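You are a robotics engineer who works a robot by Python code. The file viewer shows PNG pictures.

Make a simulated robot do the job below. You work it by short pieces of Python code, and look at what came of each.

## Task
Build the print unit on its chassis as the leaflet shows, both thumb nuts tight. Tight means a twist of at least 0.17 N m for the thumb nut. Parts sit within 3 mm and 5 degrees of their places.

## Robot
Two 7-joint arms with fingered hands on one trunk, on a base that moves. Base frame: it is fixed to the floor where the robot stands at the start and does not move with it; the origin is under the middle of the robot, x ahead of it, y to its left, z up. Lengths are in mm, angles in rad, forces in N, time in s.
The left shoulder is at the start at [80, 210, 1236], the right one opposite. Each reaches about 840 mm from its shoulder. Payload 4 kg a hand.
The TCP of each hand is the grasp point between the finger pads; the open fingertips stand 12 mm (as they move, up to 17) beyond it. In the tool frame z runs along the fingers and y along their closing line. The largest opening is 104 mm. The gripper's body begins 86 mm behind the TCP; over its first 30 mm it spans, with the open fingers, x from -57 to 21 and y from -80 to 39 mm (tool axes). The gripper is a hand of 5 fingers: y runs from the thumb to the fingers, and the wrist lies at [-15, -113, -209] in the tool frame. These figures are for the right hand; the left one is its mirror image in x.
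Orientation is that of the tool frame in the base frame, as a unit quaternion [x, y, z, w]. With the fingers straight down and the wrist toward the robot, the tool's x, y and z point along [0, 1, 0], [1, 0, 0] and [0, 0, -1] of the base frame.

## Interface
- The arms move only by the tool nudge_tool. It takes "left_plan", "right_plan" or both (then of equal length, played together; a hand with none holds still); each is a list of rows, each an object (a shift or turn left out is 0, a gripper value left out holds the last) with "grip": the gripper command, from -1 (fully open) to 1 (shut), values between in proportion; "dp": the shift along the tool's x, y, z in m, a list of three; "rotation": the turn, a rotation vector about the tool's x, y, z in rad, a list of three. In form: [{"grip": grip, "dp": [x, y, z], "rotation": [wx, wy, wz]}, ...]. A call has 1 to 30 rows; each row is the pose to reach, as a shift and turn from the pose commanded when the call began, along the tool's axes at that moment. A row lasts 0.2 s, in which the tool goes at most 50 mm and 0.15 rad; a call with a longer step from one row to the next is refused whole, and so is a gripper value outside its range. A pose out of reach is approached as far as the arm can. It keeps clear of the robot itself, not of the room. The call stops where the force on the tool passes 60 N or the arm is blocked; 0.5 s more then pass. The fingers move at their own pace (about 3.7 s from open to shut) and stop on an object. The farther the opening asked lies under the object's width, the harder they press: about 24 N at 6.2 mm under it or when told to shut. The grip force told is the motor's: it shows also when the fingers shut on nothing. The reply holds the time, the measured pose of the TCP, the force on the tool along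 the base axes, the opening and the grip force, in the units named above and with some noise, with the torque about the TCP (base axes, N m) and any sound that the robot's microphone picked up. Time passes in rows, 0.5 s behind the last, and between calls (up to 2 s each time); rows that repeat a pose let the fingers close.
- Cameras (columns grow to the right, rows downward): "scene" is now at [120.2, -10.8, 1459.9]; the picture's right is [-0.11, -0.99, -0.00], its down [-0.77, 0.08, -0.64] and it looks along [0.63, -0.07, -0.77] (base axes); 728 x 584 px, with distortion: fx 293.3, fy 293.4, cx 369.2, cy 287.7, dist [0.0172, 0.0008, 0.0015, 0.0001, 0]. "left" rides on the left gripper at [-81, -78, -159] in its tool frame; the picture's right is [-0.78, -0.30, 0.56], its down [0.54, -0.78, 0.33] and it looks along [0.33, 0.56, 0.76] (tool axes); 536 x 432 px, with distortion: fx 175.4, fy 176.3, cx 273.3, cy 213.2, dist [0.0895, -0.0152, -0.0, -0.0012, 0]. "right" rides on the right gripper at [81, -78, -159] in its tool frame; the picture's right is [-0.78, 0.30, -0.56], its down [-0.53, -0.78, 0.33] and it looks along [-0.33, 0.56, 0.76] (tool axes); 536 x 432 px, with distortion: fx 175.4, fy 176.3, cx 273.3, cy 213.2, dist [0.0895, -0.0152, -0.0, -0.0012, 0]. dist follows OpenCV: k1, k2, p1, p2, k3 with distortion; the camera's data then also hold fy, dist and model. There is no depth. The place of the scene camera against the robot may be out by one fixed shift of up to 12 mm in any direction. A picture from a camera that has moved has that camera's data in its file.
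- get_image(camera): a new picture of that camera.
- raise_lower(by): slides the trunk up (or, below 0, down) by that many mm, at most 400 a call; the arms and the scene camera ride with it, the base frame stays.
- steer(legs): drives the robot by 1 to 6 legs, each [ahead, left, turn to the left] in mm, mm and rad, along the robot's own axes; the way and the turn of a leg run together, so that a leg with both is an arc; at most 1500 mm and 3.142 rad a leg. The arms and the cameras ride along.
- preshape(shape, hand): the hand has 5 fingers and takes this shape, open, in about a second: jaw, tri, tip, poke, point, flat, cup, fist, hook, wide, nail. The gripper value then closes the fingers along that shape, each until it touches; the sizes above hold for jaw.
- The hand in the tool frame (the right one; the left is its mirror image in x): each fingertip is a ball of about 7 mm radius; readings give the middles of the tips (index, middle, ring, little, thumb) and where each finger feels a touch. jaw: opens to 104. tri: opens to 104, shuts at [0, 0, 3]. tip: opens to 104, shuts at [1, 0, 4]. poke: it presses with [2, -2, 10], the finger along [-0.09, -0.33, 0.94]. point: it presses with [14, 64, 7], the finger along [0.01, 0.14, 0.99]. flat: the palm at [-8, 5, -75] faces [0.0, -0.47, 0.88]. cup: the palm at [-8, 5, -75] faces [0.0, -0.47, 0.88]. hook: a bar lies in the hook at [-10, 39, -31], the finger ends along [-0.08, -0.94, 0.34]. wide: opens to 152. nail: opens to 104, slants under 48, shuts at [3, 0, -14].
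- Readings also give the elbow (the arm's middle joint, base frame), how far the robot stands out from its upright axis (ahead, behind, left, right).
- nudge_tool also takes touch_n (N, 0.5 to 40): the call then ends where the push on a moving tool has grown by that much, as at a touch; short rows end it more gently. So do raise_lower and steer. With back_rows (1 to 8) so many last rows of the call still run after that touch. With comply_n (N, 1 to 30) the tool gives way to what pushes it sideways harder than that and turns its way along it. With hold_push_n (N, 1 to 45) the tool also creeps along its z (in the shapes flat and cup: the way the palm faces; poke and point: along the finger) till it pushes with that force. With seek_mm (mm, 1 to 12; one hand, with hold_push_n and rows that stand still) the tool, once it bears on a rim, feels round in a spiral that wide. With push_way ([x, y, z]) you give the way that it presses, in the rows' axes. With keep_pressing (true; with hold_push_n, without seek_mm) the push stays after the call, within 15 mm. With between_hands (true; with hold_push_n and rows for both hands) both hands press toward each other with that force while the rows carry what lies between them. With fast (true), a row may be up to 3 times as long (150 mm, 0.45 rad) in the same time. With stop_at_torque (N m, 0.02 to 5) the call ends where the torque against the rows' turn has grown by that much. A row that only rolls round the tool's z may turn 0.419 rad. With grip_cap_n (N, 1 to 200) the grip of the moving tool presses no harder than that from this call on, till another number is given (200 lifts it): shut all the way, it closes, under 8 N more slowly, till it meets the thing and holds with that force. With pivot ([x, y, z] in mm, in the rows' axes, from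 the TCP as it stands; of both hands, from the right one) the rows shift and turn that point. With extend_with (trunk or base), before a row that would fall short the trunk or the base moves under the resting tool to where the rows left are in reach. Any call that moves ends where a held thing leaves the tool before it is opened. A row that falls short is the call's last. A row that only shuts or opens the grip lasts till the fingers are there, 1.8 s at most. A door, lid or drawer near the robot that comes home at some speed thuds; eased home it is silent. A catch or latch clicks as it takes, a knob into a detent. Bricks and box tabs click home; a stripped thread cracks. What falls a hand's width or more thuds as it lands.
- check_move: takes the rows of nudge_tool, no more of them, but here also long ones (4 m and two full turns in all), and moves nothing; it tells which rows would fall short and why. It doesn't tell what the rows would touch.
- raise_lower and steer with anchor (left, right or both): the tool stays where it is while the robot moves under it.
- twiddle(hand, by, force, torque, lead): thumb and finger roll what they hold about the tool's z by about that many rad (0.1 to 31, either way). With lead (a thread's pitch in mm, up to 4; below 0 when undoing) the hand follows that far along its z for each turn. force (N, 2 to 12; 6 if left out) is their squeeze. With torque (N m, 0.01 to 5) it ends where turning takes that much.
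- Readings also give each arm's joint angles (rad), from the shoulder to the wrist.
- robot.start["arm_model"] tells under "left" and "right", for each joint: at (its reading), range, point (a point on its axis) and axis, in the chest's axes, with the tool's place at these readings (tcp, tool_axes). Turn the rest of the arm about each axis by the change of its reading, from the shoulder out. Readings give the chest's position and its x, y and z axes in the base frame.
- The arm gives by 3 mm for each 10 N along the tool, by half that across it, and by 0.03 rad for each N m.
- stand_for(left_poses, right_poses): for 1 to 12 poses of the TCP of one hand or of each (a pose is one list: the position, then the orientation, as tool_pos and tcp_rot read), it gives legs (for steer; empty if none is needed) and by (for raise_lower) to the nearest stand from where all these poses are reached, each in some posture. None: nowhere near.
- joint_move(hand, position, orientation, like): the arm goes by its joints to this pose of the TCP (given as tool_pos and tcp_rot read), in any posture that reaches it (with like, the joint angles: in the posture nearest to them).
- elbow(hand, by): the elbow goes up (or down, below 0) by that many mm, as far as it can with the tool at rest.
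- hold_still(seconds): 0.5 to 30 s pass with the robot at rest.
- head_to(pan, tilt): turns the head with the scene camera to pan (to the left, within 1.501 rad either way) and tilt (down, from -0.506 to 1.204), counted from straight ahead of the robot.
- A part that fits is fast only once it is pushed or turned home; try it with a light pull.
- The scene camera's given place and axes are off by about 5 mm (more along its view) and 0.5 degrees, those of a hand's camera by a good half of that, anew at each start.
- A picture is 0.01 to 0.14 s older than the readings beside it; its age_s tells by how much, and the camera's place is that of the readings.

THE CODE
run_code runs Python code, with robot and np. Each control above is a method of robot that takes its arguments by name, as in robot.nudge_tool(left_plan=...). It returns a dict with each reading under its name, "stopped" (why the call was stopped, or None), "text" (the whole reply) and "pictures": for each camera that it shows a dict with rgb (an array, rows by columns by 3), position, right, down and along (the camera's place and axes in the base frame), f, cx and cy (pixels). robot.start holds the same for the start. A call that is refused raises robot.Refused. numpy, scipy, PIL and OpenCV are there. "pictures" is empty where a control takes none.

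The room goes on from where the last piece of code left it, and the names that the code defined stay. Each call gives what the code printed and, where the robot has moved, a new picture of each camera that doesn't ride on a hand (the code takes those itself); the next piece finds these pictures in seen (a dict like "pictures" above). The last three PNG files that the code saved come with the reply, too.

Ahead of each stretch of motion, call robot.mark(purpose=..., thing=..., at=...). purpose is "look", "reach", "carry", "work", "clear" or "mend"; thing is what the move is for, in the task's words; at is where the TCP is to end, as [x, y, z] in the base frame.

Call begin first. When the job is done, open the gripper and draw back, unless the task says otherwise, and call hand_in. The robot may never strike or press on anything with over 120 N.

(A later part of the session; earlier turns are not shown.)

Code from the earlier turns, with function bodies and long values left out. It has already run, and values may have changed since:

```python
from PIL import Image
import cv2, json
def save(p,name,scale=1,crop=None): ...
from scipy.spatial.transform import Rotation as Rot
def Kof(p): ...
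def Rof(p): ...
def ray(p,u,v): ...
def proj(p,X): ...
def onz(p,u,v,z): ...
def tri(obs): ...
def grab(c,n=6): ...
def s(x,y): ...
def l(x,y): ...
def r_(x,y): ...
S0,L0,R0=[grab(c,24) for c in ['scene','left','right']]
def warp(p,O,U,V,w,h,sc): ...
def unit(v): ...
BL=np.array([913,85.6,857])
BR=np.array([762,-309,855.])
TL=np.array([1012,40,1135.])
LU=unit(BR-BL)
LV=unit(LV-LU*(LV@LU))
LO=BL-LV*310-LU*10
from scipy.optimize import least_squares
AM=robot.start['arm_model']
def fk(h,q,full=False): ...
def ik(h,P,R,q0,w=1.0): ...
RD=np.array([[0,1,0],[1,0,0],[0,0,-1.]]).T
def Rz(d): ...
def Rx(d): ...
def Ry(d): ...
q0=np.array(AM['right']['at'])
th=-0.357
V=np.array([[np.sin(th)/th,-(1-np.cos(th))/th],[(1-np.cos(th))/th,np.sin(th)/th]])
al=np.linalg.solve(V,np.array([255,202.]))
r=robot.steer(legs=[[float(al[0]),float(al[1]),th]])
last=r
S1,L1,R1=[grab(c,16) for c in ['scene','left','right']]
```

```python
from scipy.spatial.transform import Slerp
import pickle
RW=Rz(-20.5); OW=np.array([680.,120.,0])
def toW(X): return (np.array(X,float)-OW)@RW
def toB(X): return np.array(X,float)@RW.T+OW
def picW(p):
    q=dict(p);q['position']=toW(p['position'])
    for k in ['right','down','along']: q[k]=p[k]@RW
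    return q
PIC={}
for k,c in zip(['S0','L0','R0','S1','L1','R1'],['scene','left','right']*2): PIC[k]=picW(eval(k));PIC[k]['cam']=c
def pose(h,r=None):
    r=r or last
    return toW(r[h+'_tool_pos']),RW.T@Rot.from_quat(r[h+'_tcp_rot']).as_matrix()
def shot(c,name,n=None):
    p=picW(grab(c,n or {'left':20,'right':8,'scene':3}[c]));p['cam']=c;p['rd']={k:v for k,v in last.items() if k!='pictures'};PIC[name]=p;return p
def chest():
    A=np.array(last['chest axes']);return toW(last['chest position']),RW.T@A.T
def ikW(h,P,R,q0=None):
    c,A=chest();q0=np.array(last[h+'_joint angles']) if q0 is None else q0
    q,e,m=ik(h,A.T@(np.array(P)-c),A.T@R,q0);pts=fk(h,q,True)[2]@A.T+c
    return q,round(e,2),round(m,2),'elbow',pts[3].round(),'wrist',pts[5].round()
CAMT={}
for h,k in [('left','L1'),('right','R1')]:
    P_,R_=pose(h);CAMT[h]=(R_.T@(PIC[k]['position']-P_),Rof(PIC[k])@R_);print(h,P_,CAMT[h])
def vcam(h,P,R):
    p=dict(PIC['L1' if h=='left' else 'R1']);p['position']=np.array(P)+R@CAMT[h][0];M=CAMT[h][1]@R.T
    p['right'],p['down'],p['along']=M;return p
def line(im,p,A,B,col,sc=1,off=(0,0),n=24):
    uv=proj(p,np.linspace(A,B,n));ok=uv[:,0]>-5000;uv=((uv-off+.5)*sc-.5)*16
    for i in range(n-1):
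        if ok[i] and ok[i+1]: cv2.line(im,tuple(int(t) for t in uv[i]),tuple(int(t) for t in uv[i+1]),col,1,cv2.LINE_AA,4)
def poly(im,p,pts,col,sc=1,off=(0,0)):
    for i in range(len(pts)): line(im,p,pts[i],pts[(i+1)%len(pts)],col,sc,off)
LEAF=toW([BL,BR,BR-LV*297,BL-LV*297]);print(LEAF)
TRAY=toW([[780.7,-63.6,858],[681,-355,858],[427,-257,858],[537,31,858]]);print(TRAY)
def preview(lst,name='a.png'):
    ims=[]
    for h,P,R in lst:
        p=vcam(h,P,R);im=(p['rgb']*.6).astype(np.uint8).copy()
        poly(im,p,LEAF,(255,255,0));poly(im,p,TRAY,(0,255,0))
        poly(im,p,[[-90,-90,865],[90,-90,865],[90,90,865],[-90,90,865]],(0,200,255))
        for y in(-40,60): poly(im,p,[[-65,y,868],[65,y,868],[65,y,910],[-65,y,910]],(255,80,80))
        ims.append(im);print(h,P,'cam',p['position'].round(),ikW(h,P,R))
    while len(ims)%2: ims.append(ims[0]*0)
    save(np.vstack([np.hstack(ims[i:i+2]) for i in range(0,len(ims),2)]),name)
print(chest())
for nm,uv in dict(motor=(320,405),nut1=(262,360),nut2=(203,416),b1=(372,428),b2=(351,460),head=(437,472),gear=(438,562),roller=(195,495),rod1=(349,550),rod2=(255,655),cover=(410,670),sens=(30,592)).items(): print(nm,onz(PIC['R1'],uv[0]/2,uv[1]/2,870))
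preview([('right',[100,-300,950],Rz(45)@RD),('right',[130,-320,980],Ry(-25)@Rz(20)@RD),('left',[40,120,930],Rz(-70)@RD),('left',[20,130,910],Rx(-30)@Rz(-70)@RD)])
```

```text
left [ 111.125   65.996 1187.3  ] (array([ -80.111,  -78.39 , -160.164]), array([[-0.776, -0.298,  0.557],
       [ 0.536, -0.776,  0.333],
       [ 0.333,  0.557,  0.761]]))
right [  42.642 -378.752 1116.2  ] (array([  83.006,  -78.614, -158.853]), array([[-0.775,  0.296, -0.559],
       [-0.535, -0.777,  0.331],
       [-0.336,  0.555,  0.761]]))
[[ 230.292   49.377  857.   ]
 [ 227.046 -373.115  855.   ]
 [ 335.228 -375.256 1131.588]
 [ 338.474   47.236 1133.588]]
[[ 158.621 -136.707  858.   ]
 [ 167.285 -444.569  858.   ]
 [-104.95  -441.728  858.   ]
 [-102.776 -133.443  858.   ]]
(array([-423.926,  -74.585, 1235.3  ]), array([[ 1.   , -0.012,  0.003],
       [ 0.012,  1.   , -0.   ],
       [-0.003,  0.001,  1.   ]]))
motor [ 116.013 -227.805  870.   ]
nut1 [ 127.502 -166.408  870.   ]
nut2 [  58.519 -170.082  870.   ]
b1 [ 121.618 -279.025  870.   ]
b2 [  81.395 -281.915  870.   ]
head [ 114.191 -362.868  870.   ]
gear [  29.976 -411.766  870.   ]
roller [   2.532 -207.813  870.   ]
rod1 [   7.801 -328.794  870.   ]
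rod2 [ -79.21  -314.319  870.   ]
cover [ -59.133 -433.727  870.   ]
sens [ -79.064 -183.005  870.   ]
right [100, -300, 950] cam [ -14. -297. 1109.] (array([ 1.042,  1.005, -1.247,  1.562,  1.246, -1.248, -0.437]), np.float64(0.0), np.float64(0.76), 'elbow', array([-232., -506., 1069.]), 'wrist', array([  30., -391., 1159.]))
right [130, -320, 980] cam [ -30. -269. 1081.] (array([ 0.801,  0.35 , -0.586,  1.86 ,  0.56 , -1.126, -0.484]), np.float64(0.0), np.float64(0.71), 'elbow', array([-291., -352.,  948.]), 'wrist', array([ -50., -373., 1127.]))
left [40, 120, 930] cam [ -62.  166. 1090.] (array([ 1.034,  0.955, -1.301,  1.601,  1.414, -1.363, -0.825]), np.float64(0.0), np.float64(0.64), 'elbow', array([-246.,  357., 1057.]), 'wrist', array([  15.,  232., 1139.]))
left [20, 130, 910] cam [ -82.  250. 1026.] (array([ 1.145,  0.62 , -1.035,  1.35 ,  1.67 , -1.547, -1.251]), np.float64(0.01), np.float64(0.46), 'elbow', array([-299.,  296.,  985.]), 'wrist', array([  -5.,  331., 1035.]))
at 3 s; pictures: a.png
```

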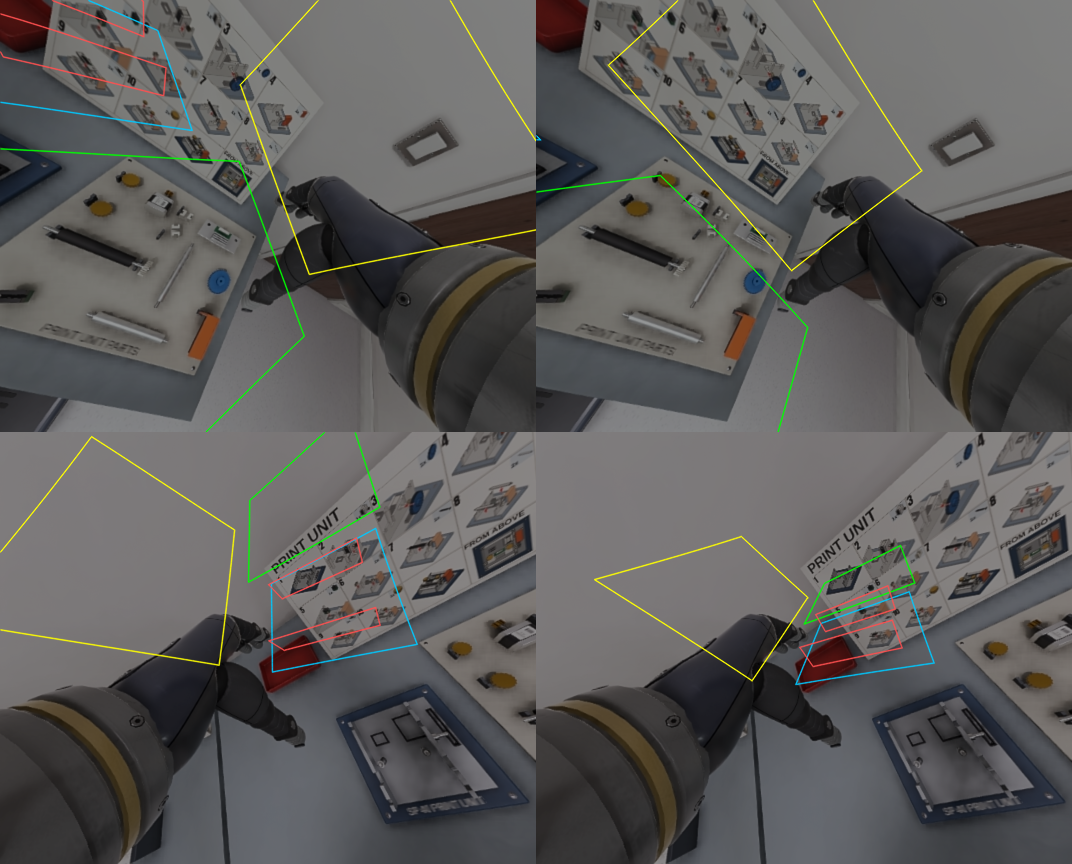

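```python
from scipy.interpolate import PchipInterpolator
def path(P0,R0,wps,vmax=40,wmax=0.13,n=None):
    Ps=[np.array(P0,float)]+[np.array(w[0],float) for w in wps];Rs=[R0]+[w[1] for w in wps]
    d=[max(np.linalg.norm(Ps[i+1]-Ps[i])/vmax,Rot.from_matrix(Rs[i].T@Rs[i+1]).magnitude()/wmax,1e-3) for i in range(len(wps))]
    T=np.r_[0,np.cumsum(d)];sl=Slerp(T,Rot.from_matrix(Rs));Ps=np.array(Ps)
    if n is None: n=int(np.ceil(T[-1]+1.0)) if T[-1]>1 else 1
    w=np.ones(n)
    if n>=3: w[0]=w[-1]=0.5
    ts=np.minimum(np.cumsum(w)/w.sum()*T[-1],T[-1])
    return [(np.array([np.interp(t,T,Ps[:,k]) for k in range(3)]),sl(t).as_matrix()) for t in ts]
def torows(P0,R0,pth,grip=None):
    rows=[]
    for P,R in pth:
        row={'dp':(R0.T@(P-P0)/1000).tolist(),'rotation':Rot.from_matrix(R0.T@R).as_rotvec().tolist()}
        if grip is not None: row['grip']=float(grip)
        rows.append(row)
    return rows
def rep(h='right',r=None):
    r=r or last;P,R=pose(h,r)
    print(h,'t',r['clock'],'P',P.round(1),'rot',Rot.from_matrix(R@RD.T).as_euler('zyx',degrees=True).round(2),'F',(np.array(r[h+'_wrist_force'])@RW).round(1),'M',(np.array(r[h+'_moment'])@RW).round(2),'w',r[h+'_width'],'gf',r[h+'_grip_force'],'stop',r['stopped'])
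    for k in r:
        if k not in robot.start and not k.startswith('left' if h=='right' else 'right'): print('   ',k,r[k])
def check(**kw):
    a={}
    for h,w in kw.items():
        P0,R0=pose(h);a[h+'_plan']=torows(P0,R0,[(np.array(x[0],float),x[1]) for x in w])
    print(robot.check_move(**a)['text'])
def go(left=None,right=None,grip=None,vmax=40,wmax=0.13,hold=0,**kw):
    global last
    W={h:w for h,w in(('left',left),('right',right)) if w}
    n=max(len(path(*pose(h),w,vmax,wmax)) for h,w in W.items())
    assert n+hold<=30,n
    a={}
    for h,w in W.items():
        P0,R0=pose(h);pt=path(P0,R0,w,vmax,wmax,n);pt+=[pt[-1]]*hold
        a[h+'_plan']=torows(P0,R0,pt,grip.get(h) if isinstance(grip,dict) else grip)
    last=robot.nudge_tool(**a,**kw)
    for h in W: rep(h)
    return last
def mark(purpose,thing,P): robot.mark(purpose=purpose,thing=thing,at=[float(x) for x in toB(P)])
lw=[([70,130,950],Rz(-35)@RD)];rw=[([125,-275,960],Rz(55)@RD)]
check(left=lw,right=rw)
preview([('left',)+lw[0],('right',)+rw[0]])
```

```text
every row is in reach
left fingertips at the last pose, as now bent (base frame): [[817.0, 166.0, 947.0], [831.0, 175.0, 946.0], [846.0, 184.0, 950.0], [857.0, 195.0, 969.0], [756.0, 266.0, 948.0]]
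right fingertips at the last pose, as now bent (base frame): [[743.0, -142.0, 958.0], [753.0, -155.0, 957.0], [763.0, -169.0, 961.0], [770.0, -183.0, 980.0], [650.0, -213.0, 959.0]]
left [70, 130, 950] cam [ -40.  109. 1110.] (array([ 1.015,  0.833, -1.19 ,  1.761,  0.958, -1.343, -0.173]), np.float64(0.0), np.float64(0.66), 'elbow', array([-254.,  333., 1028.]), 'wrist', array([ -14.,  207., 1159.]))
right [125, -275, 960] cam [  12. -292. 1119.] (array([ 0.893,  1.09 , -1.212,  1.403,  1.382, -1.262, -0.606]), np.float64(0.0), np.float64(0.74), 'elbow', array([-192., -497., 1090.]), 'wrist', array([  72., -377., 1169.]))
at 3 s; pictures: scene, a.png
```

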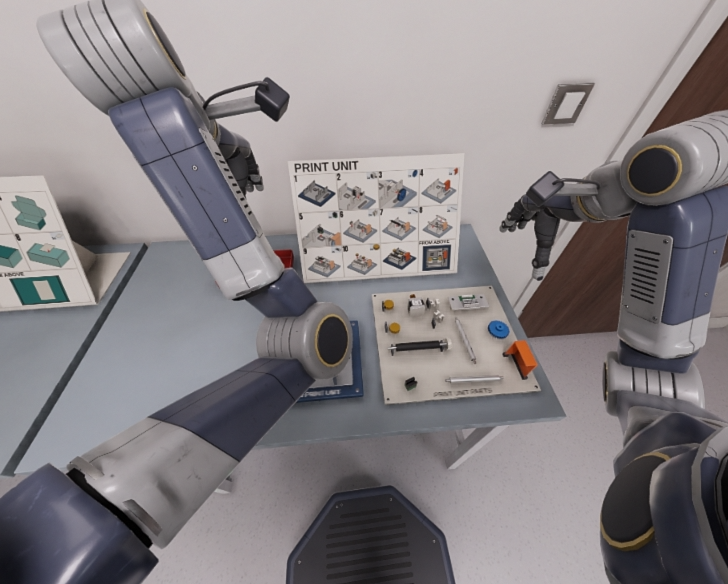

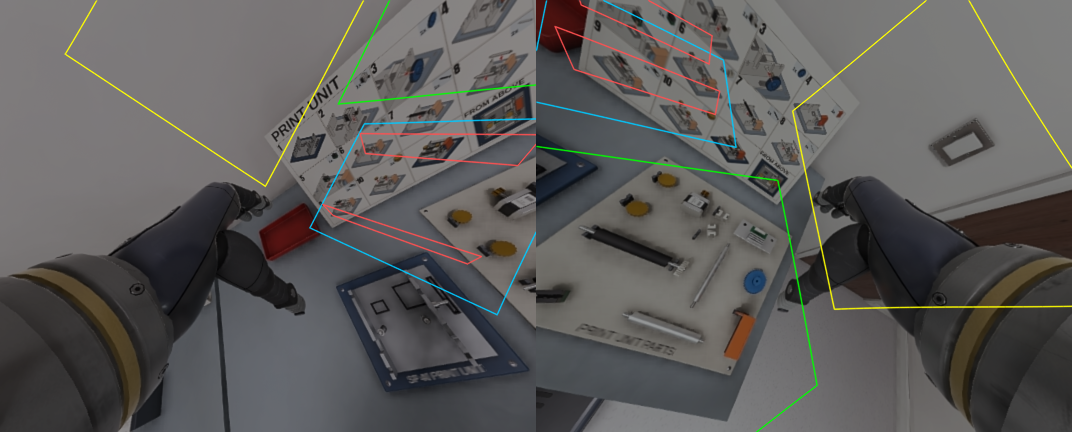

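```python
lw=[([65,128,950],Rz(-37)@RD)];rw=[([120,-300,960],Rz(45)@RD)]
mark('look','leaflet, chassis and parts',rw[0][0])
go(left=lw,right=rw)
print(last['text'])
shot('left','L2');shot('right','R2');shot('scene','S2')
for h,k in [('left','L2'),('right','R2')]:
    P_,R_=pose(h);print(h,(R_.T@(PIC[k]['position']-P_),Rof(PIC[k])@R_))
save(PIC['L2'],'l.png',2.5);save(PIC['R2'],'r.png',2.5)
```

```text
left t 5.4 P [ 61.9 128.9 950.1] rot [-36.98   0.23   0.12] F [ 0.1 -1.5 -0.1] M [ 0.   -0.01  0.  ] w 103.6 gf 0.2 stop None
    left joints allow a turn about the tool's z of [1.745, -4.014]
right t 5.4 P [ 116.2 -299.1  959.1] rot [45.    0.05 -0.22] F [ 1.   0.1 -0.1] M [ 0.02 -0.02  0.03] w 103.7 gf 0.1 stop None
    right joints allow a turn about the tool's z of [4.014, -2.443]
clock: 5.4
left_tool_pos: [783.1, 219.1, 950.1]
left_tcp_rot: [0.96, 0.28, -0.001, -0.002]
left_wrist_force: [-0.4, -1.4, -0.1]
left_moment: [0.0, -0.01, 0.0]
left_width: 103.6
left_grip_force: 0.2
left_shape: jaw
left_fingertips: [[-6.1, 57.8, 2.9], [11.5, 58.9, 4.4], [28.2, 59.7, 0.1], [43.3, 56.8, -18.6], [0.6, -59.2, 1.8]]
left_joint angles: [-0.639, 0.834, 1.204, 1.789, -0.182, -1.862, -1.262]
left_elbow: [502.8, 183.0, 1029.6]
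right_tool_pos: [684.1, -200.9, 959.1]
right_tcp_rot: [0.541, 0.841, -0.002, 0.0]
right_wrist_force: [1.0, -0.3, -0.1]
right_moment: [0.01, -0.03, 0.03]
right_width: 103.7
right_grip_force: 0.1
right_shape: jaw
right_fingertips: [[6.3, 57.7, 2.9], [-11.3, 59.5, 4.1], [-28.2, 59.1, -0.5], [-41.5, 56.9, -18.7], [-0.2, -59.1, 2.0]]
right_joint angles: [0.813, 0.82, -0.824, 1.511, 1.002, -1.497, -0.546]
right_elbow: [325.6, -223.5, 1019.8]
left joints allow a turn about the tool's z of: [1.745, -4.014]
right joints allow a turn about the tool's z of: [4.014, -2.443]
trunk travel left (down, up): [-611.0, 229.0]
robot x, y, heading: [254.8, 200.4, -0.344]
stands out: [623.0, 270.0, 336.0, 440.0]
chest position: [256.0, 198.5, 1234.5]
chest axes: [[0.9409, -0.3387, -0.0026], [0.3387, 0.9409, 0.0007], [0.0022, -0.0016, 1.0]]
head pan, tilt: [-0.106, 0.878]
left (array([ -81.03 ,  -78.616, -160.591]), array([[-0.777, -0.296,  0.556],
       [ 0.534, -0.777,  0.332],
       [ 0.334,  0.555,  0.761]]))
right (array([  79.585,  -78.299, -161.01 ]), array([[-0.777,  0.296, -0.555],
       [-0.534, -0.777,  0.333],
       [-0.333,  0.555,  0.762]]))
at 5 s; pictures: scene, l.png, r.png
```

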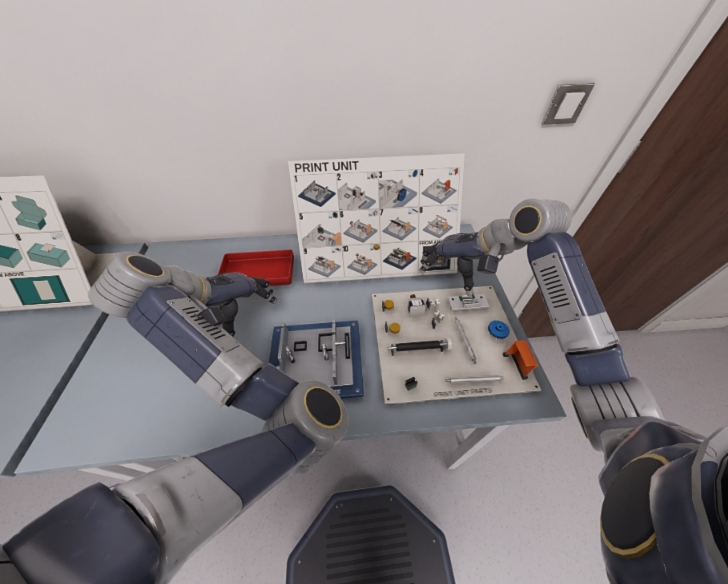

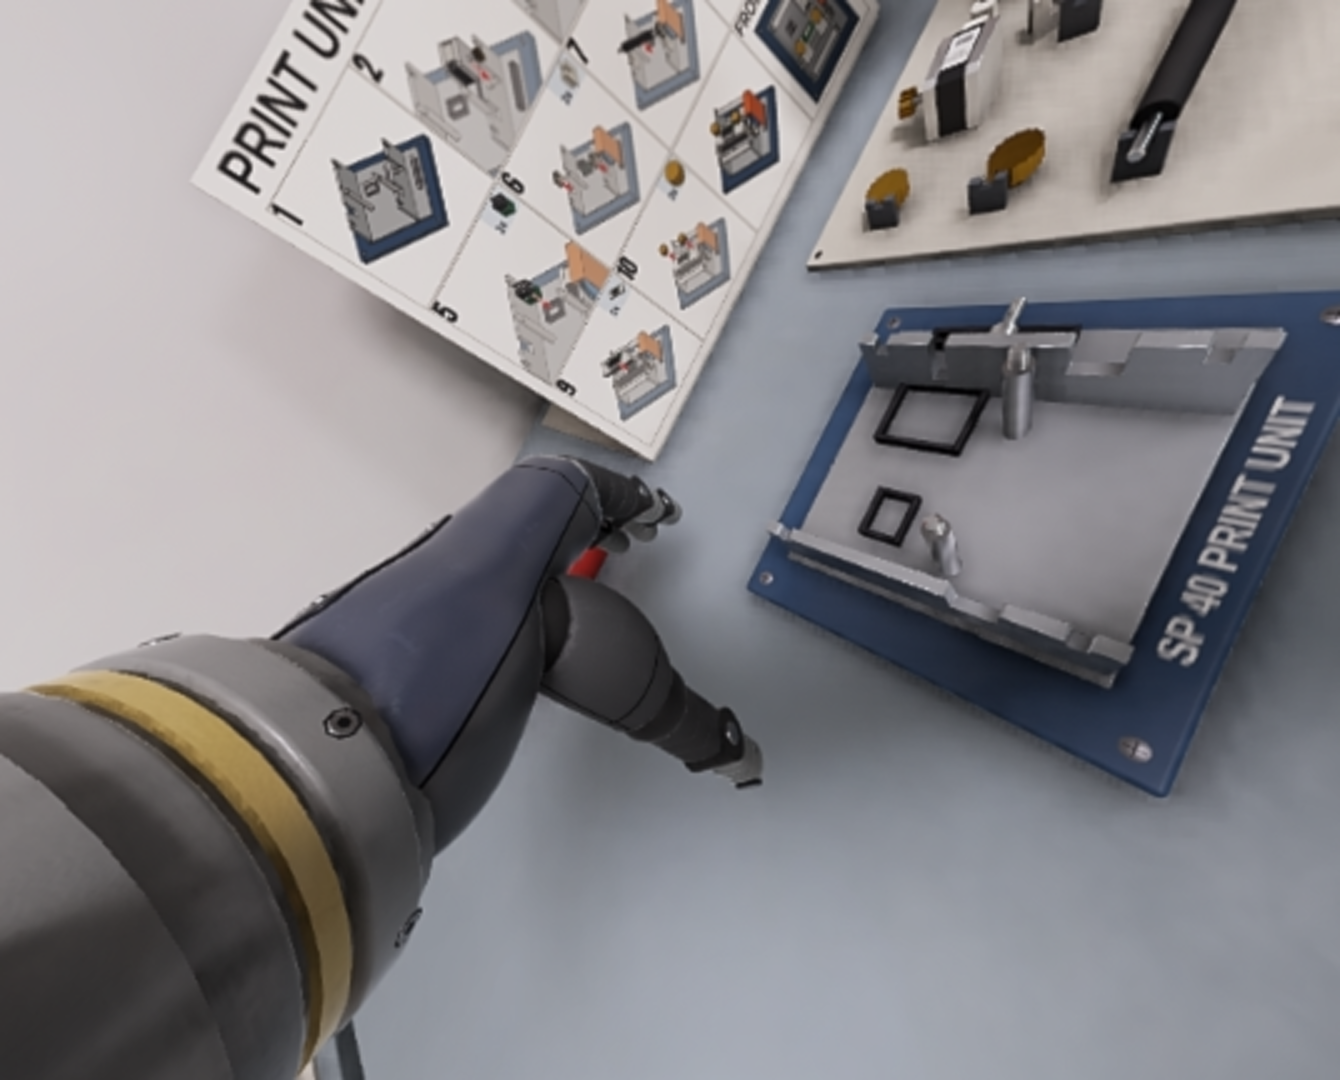

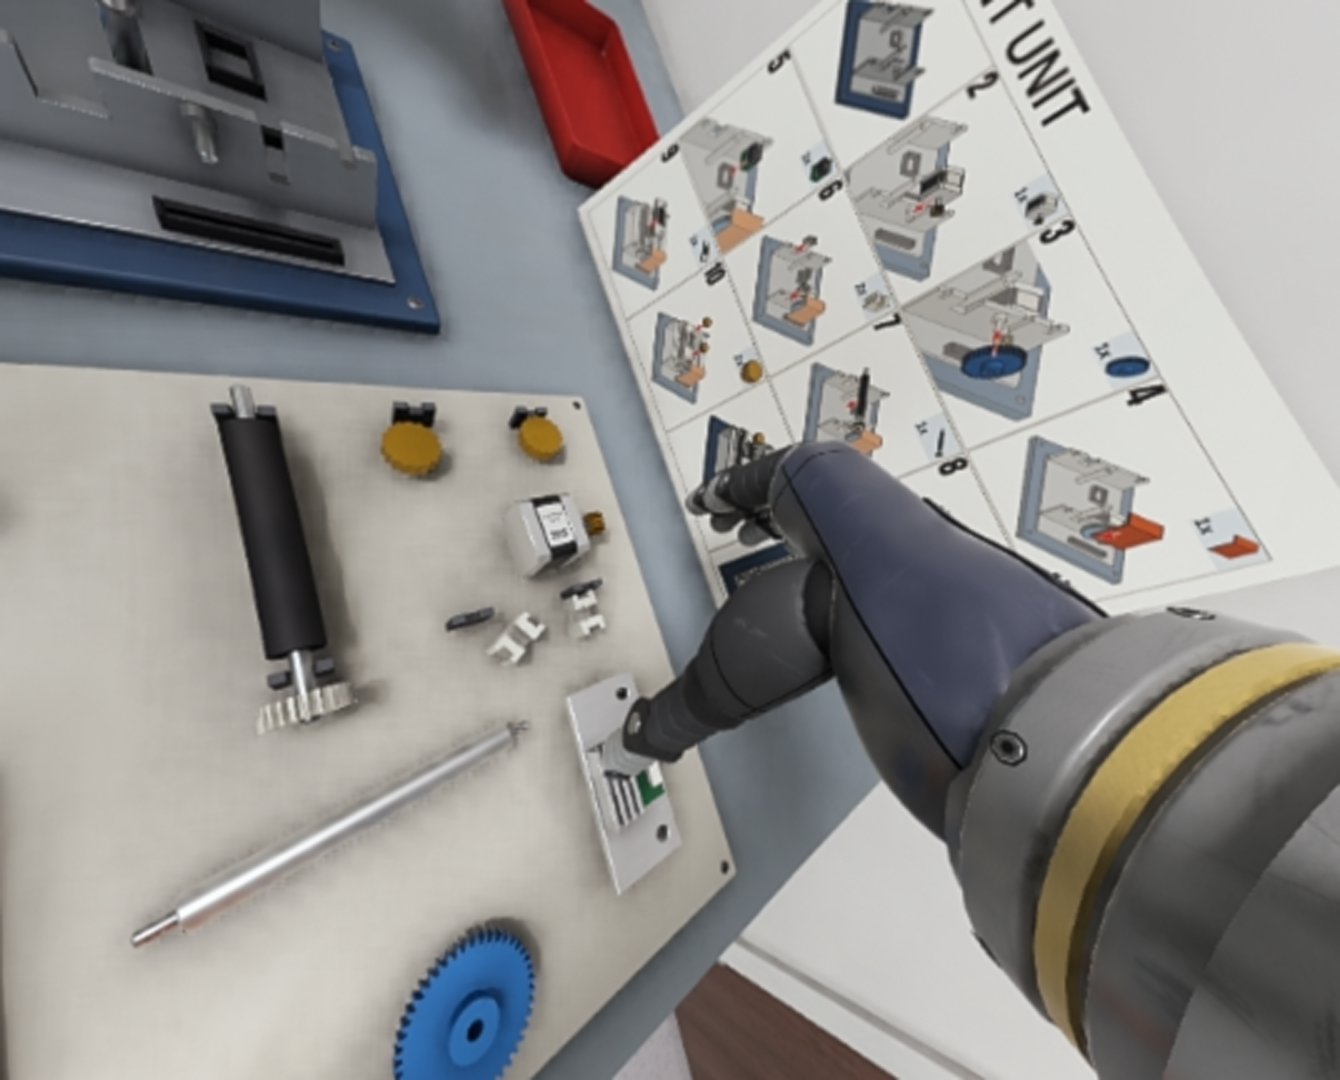

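```python
for i in range(3):
    last=robot.hold_still(seconds=0.5)
    for h in ['left','right']:
        p=picW(grab(h,1));P_,R_=pose(h);print(h,P_,p['position'],R_.T@(p['position']-P_),last['chest position'])
print(PIC['L2']['position'],PIC['R2']['position'])
shot('left','L2b');shot('right','R2b')
LUw=unit(LEAF[1]-LEAF[0]);LVw=unit(LEAF[0]-LEAF[3]);LOw=LEAF[3]
save(warp(PIC['R2b'],LOw+LUw*100+LVw*25,LUw,LVw,320,190,5),'a.png')
save(warp(PIC['L2b'],LOw+LUw*0+LVw*25,LUw,LVw,230,280,5),'b.png')
save(warp(PIC['L2b'],LOw+LUw*190+LVw*100,LUw,LVw,240,200,6),'c.png')
```

```text
left [ 61.865 128.931 950.   ] [ -48.908  111.108 1111.   ] [ -81.     -78.478 -160.592] [256.1, 198.4, 1234.5]
right [ 116.444 -299.166  959.2  ] [   4.941 -297.617 1120.3  ] [  79.585  -78.299 -161.01 ] [256.1, 198.4, 1234.5]
left [ 61.865 128.931 950.   ] [ -48.908  111.108 1111.   ] [ -81.     -78.478 -160.592] [256.1, 198.4, 1234.5]
right [ 116.444 -299.166  959.2  ] [   4.941 -297.617 1120.3  ] [  79.585  -78.299 -161.01 ] [256.1, 198.4, 1234.5]
left [ 61.865 128.931 950.   ] [ -48.908  111.108 1111.1  ] [ -81.     -78.479 -160.692] [256.1, 198.4, 1234.5]
right [ 116.409 -299.072  959.2  ] [   4.941 -297.617 1120.3  ] [  79.494  -78.34  -161.01 ] [256.1, 198.4, 1234.5]
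[ -49.037  111.167 1111.1  ] [   4.718 -297.594 1120.2  ]
at 7 s; pictures: scene, a.png, b.png, c.png
```

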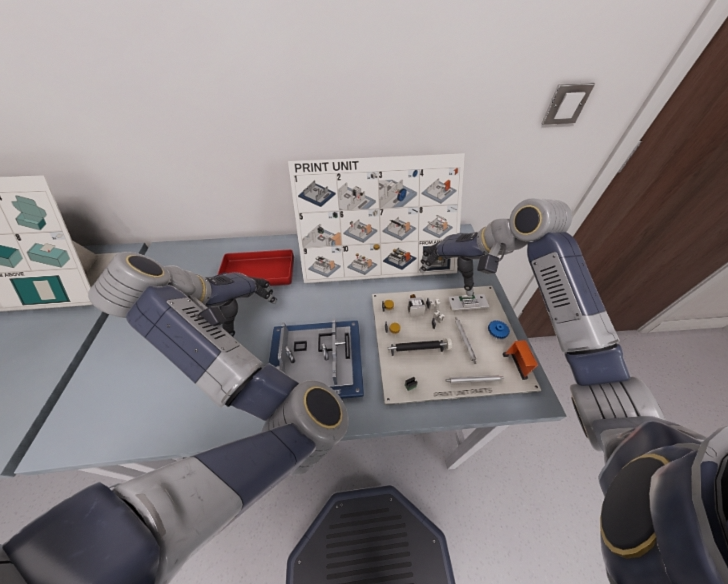

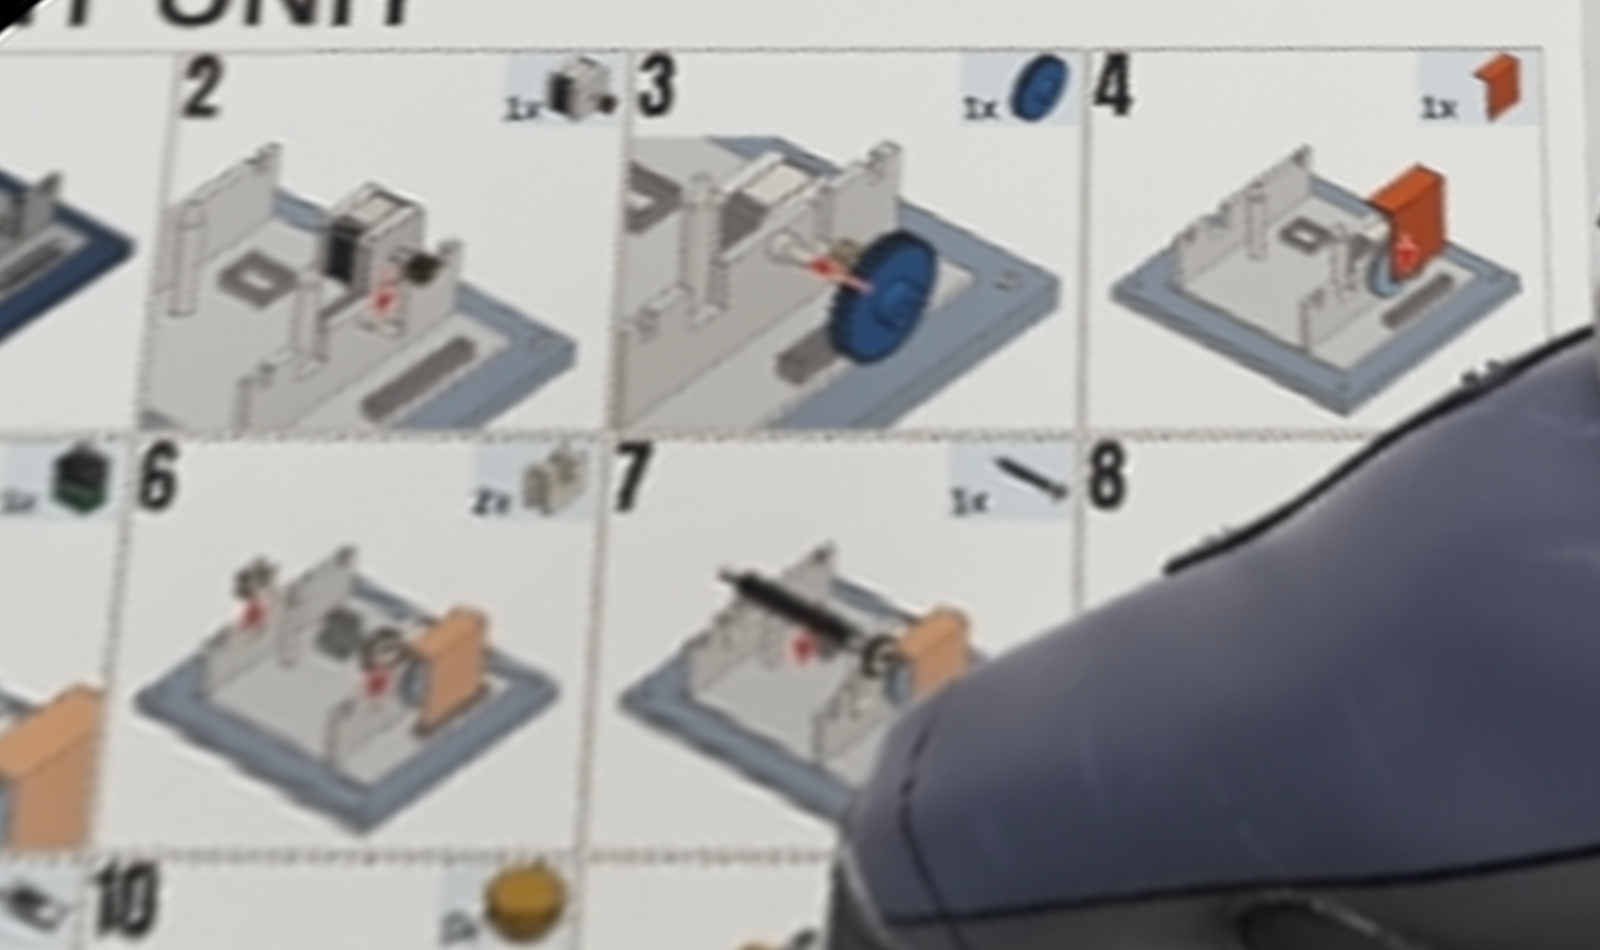

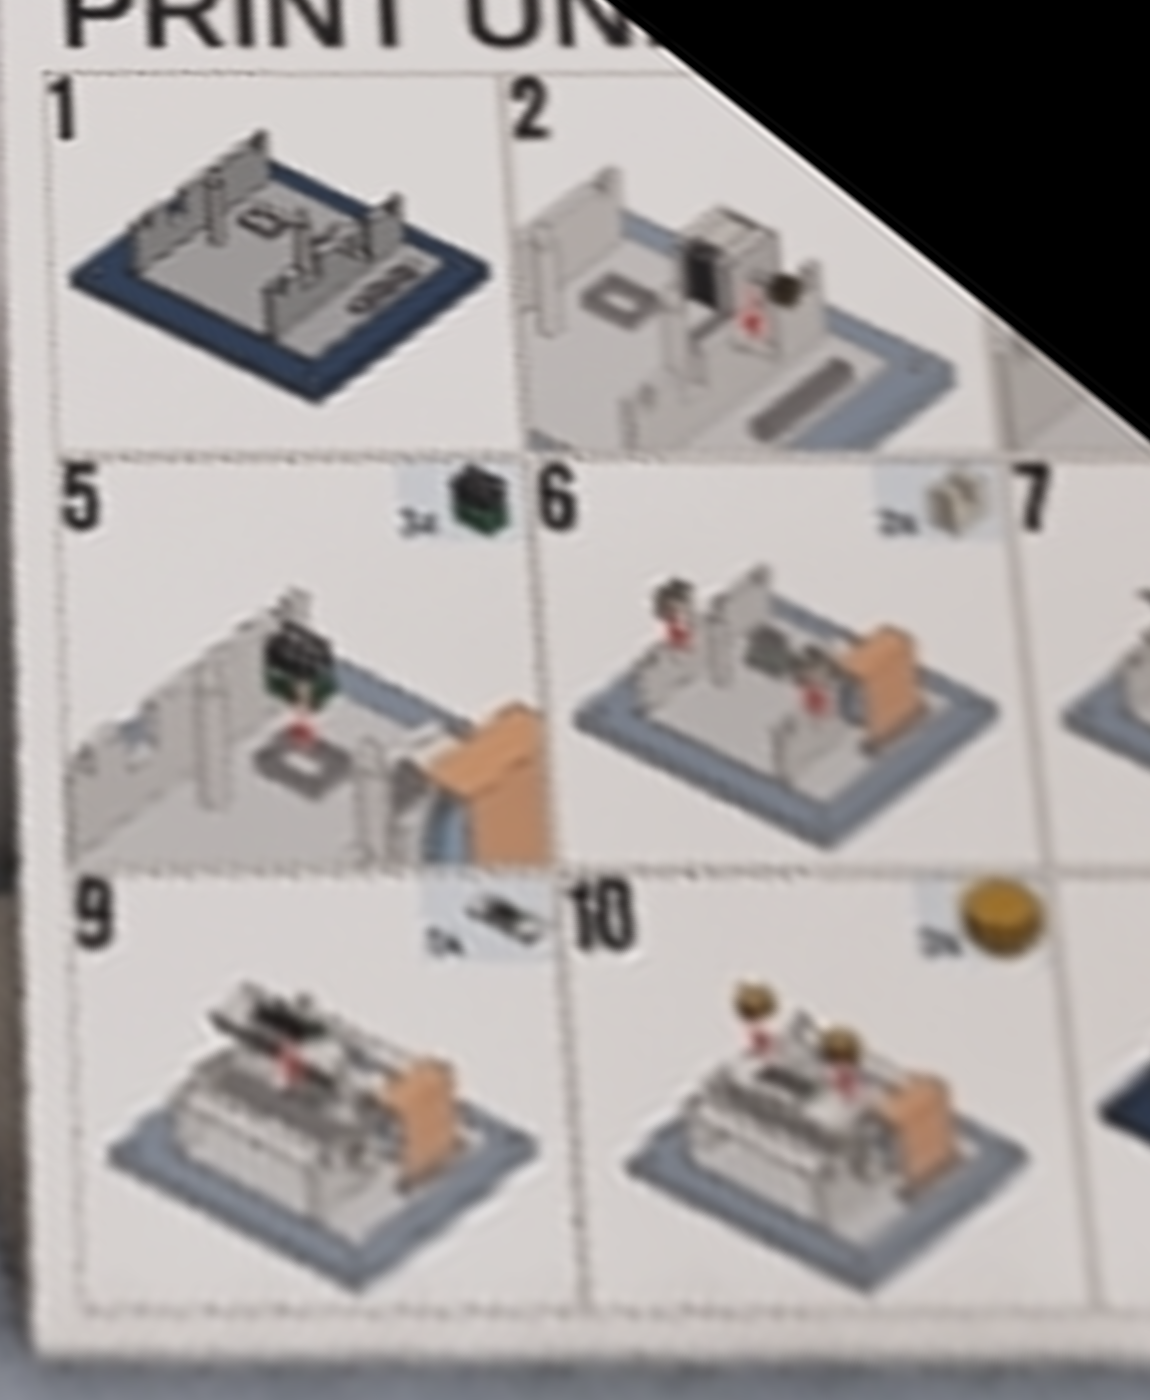

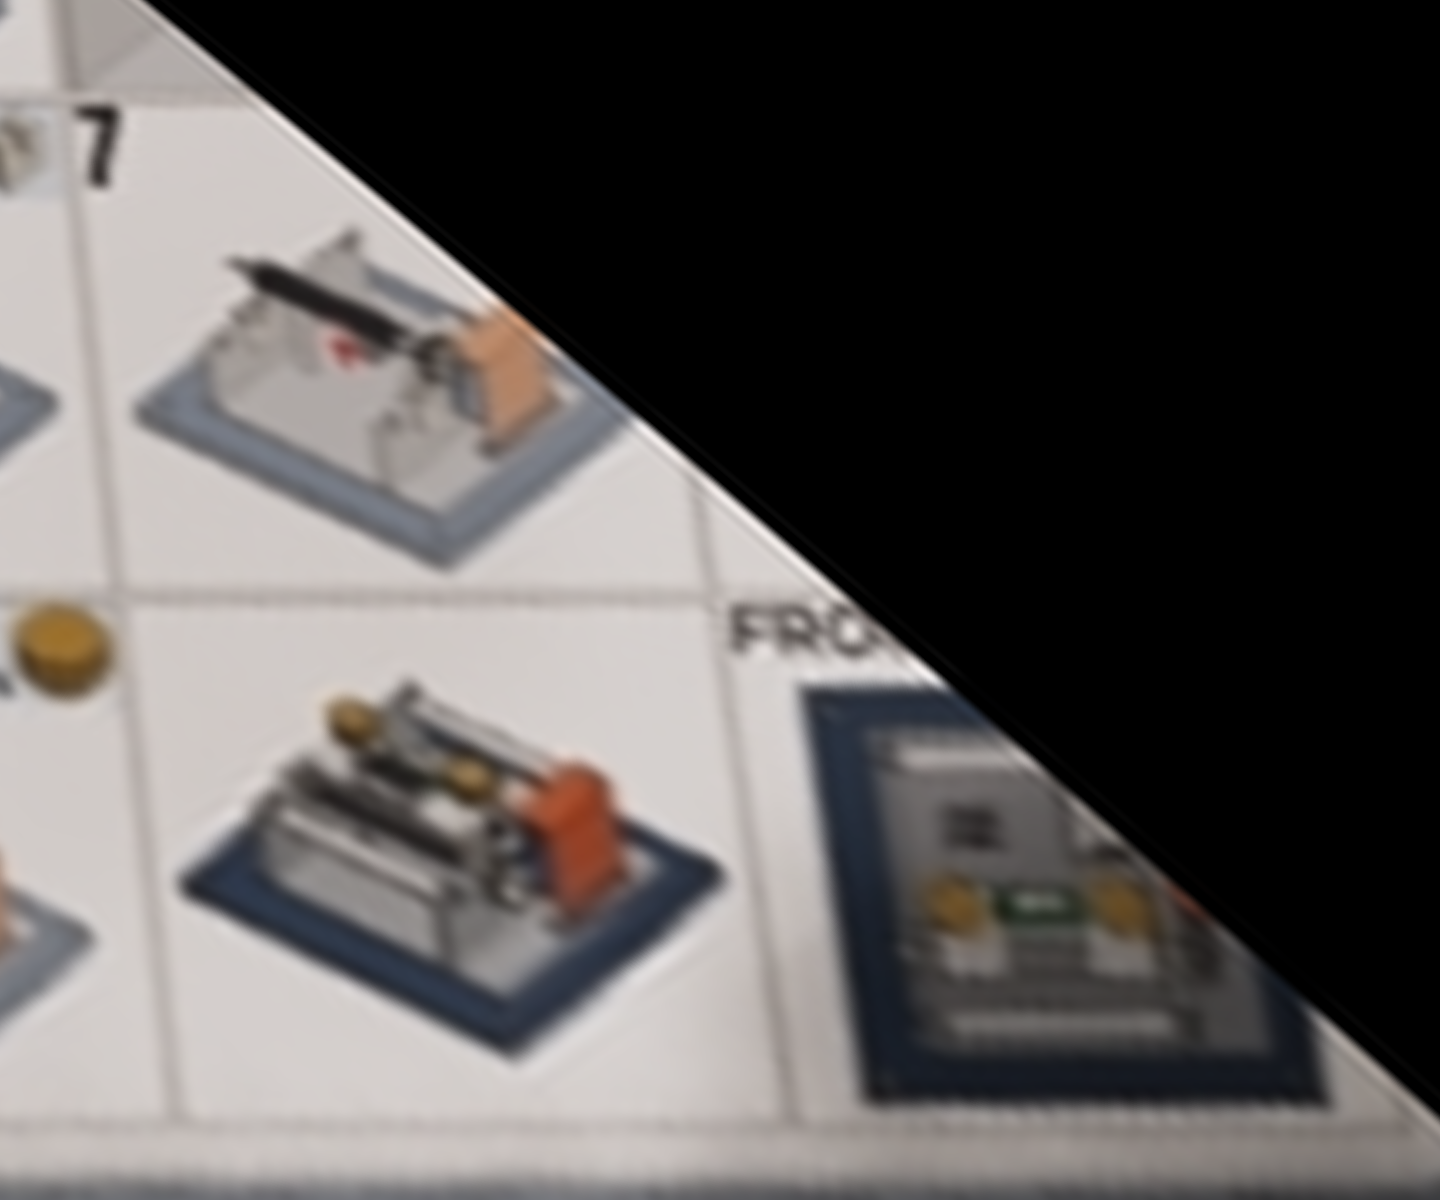

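```python
def zoom(k,crop,sc,name,segs=None,pts=None,grid=10):
    p=PIC[k] if isinstance(k,str) else k
    x0,y0,x1,y1=crop;x0=max(x0,0);y0=max(y0,0)
    im=cv2.resize(np.ascontiguousarray(p['rgb'][y0:y1,x0:x1]),None,fx=sc,fy=sc,interpolation=cv2.INTER_LANCZOS4)
    for sg in segs or []: line(im,p,sg[0],sg[1],sg[2] if len(sg)>2 else (255,0,0),sc,(x0,y0),6)
    if pts is not None:
        for uv in proj(p,pts):
            c=((uv-[x0,y0]+.5)*sc-.5);cv2.circle(im,(int(c[0]),int(c[1])),3,(255,0,255),1,cv2.LINE_AA)
    if grid:
        for x in range(-(-x0//grid)*grid,x1,grid):
            X=int((x-x0+.5)*sc);cv2.line(im,(X,0),(X,6),(255,255,0),1);cv2.putText(im,str(x),(X-12,18),0,.38,(255,255,0),1,cv2.LINE_AA)
        for y in range(-(-y0//grid)*grid,y1,grid):
            Y=int((y-y0+.5)*sc);cv2.line(im,(0,Y),(6,Y),(255,255,0),1);cv2.putText(im,str(y),(8,Y+4),0,.38,(255,255,0),1,cv2.LINE_AA)
    if name: Image.fromarray(im).save(name)
    return im
zoom('L2b',(290,110,536,325),6,'a.png');zoom('R2b',(0,0,185,140),8,'b.png');zoom('R2b',(80,145,260,300),8,'c.png');
```

```text
at 7 s; pictures: a.png, b.png, c.png
```

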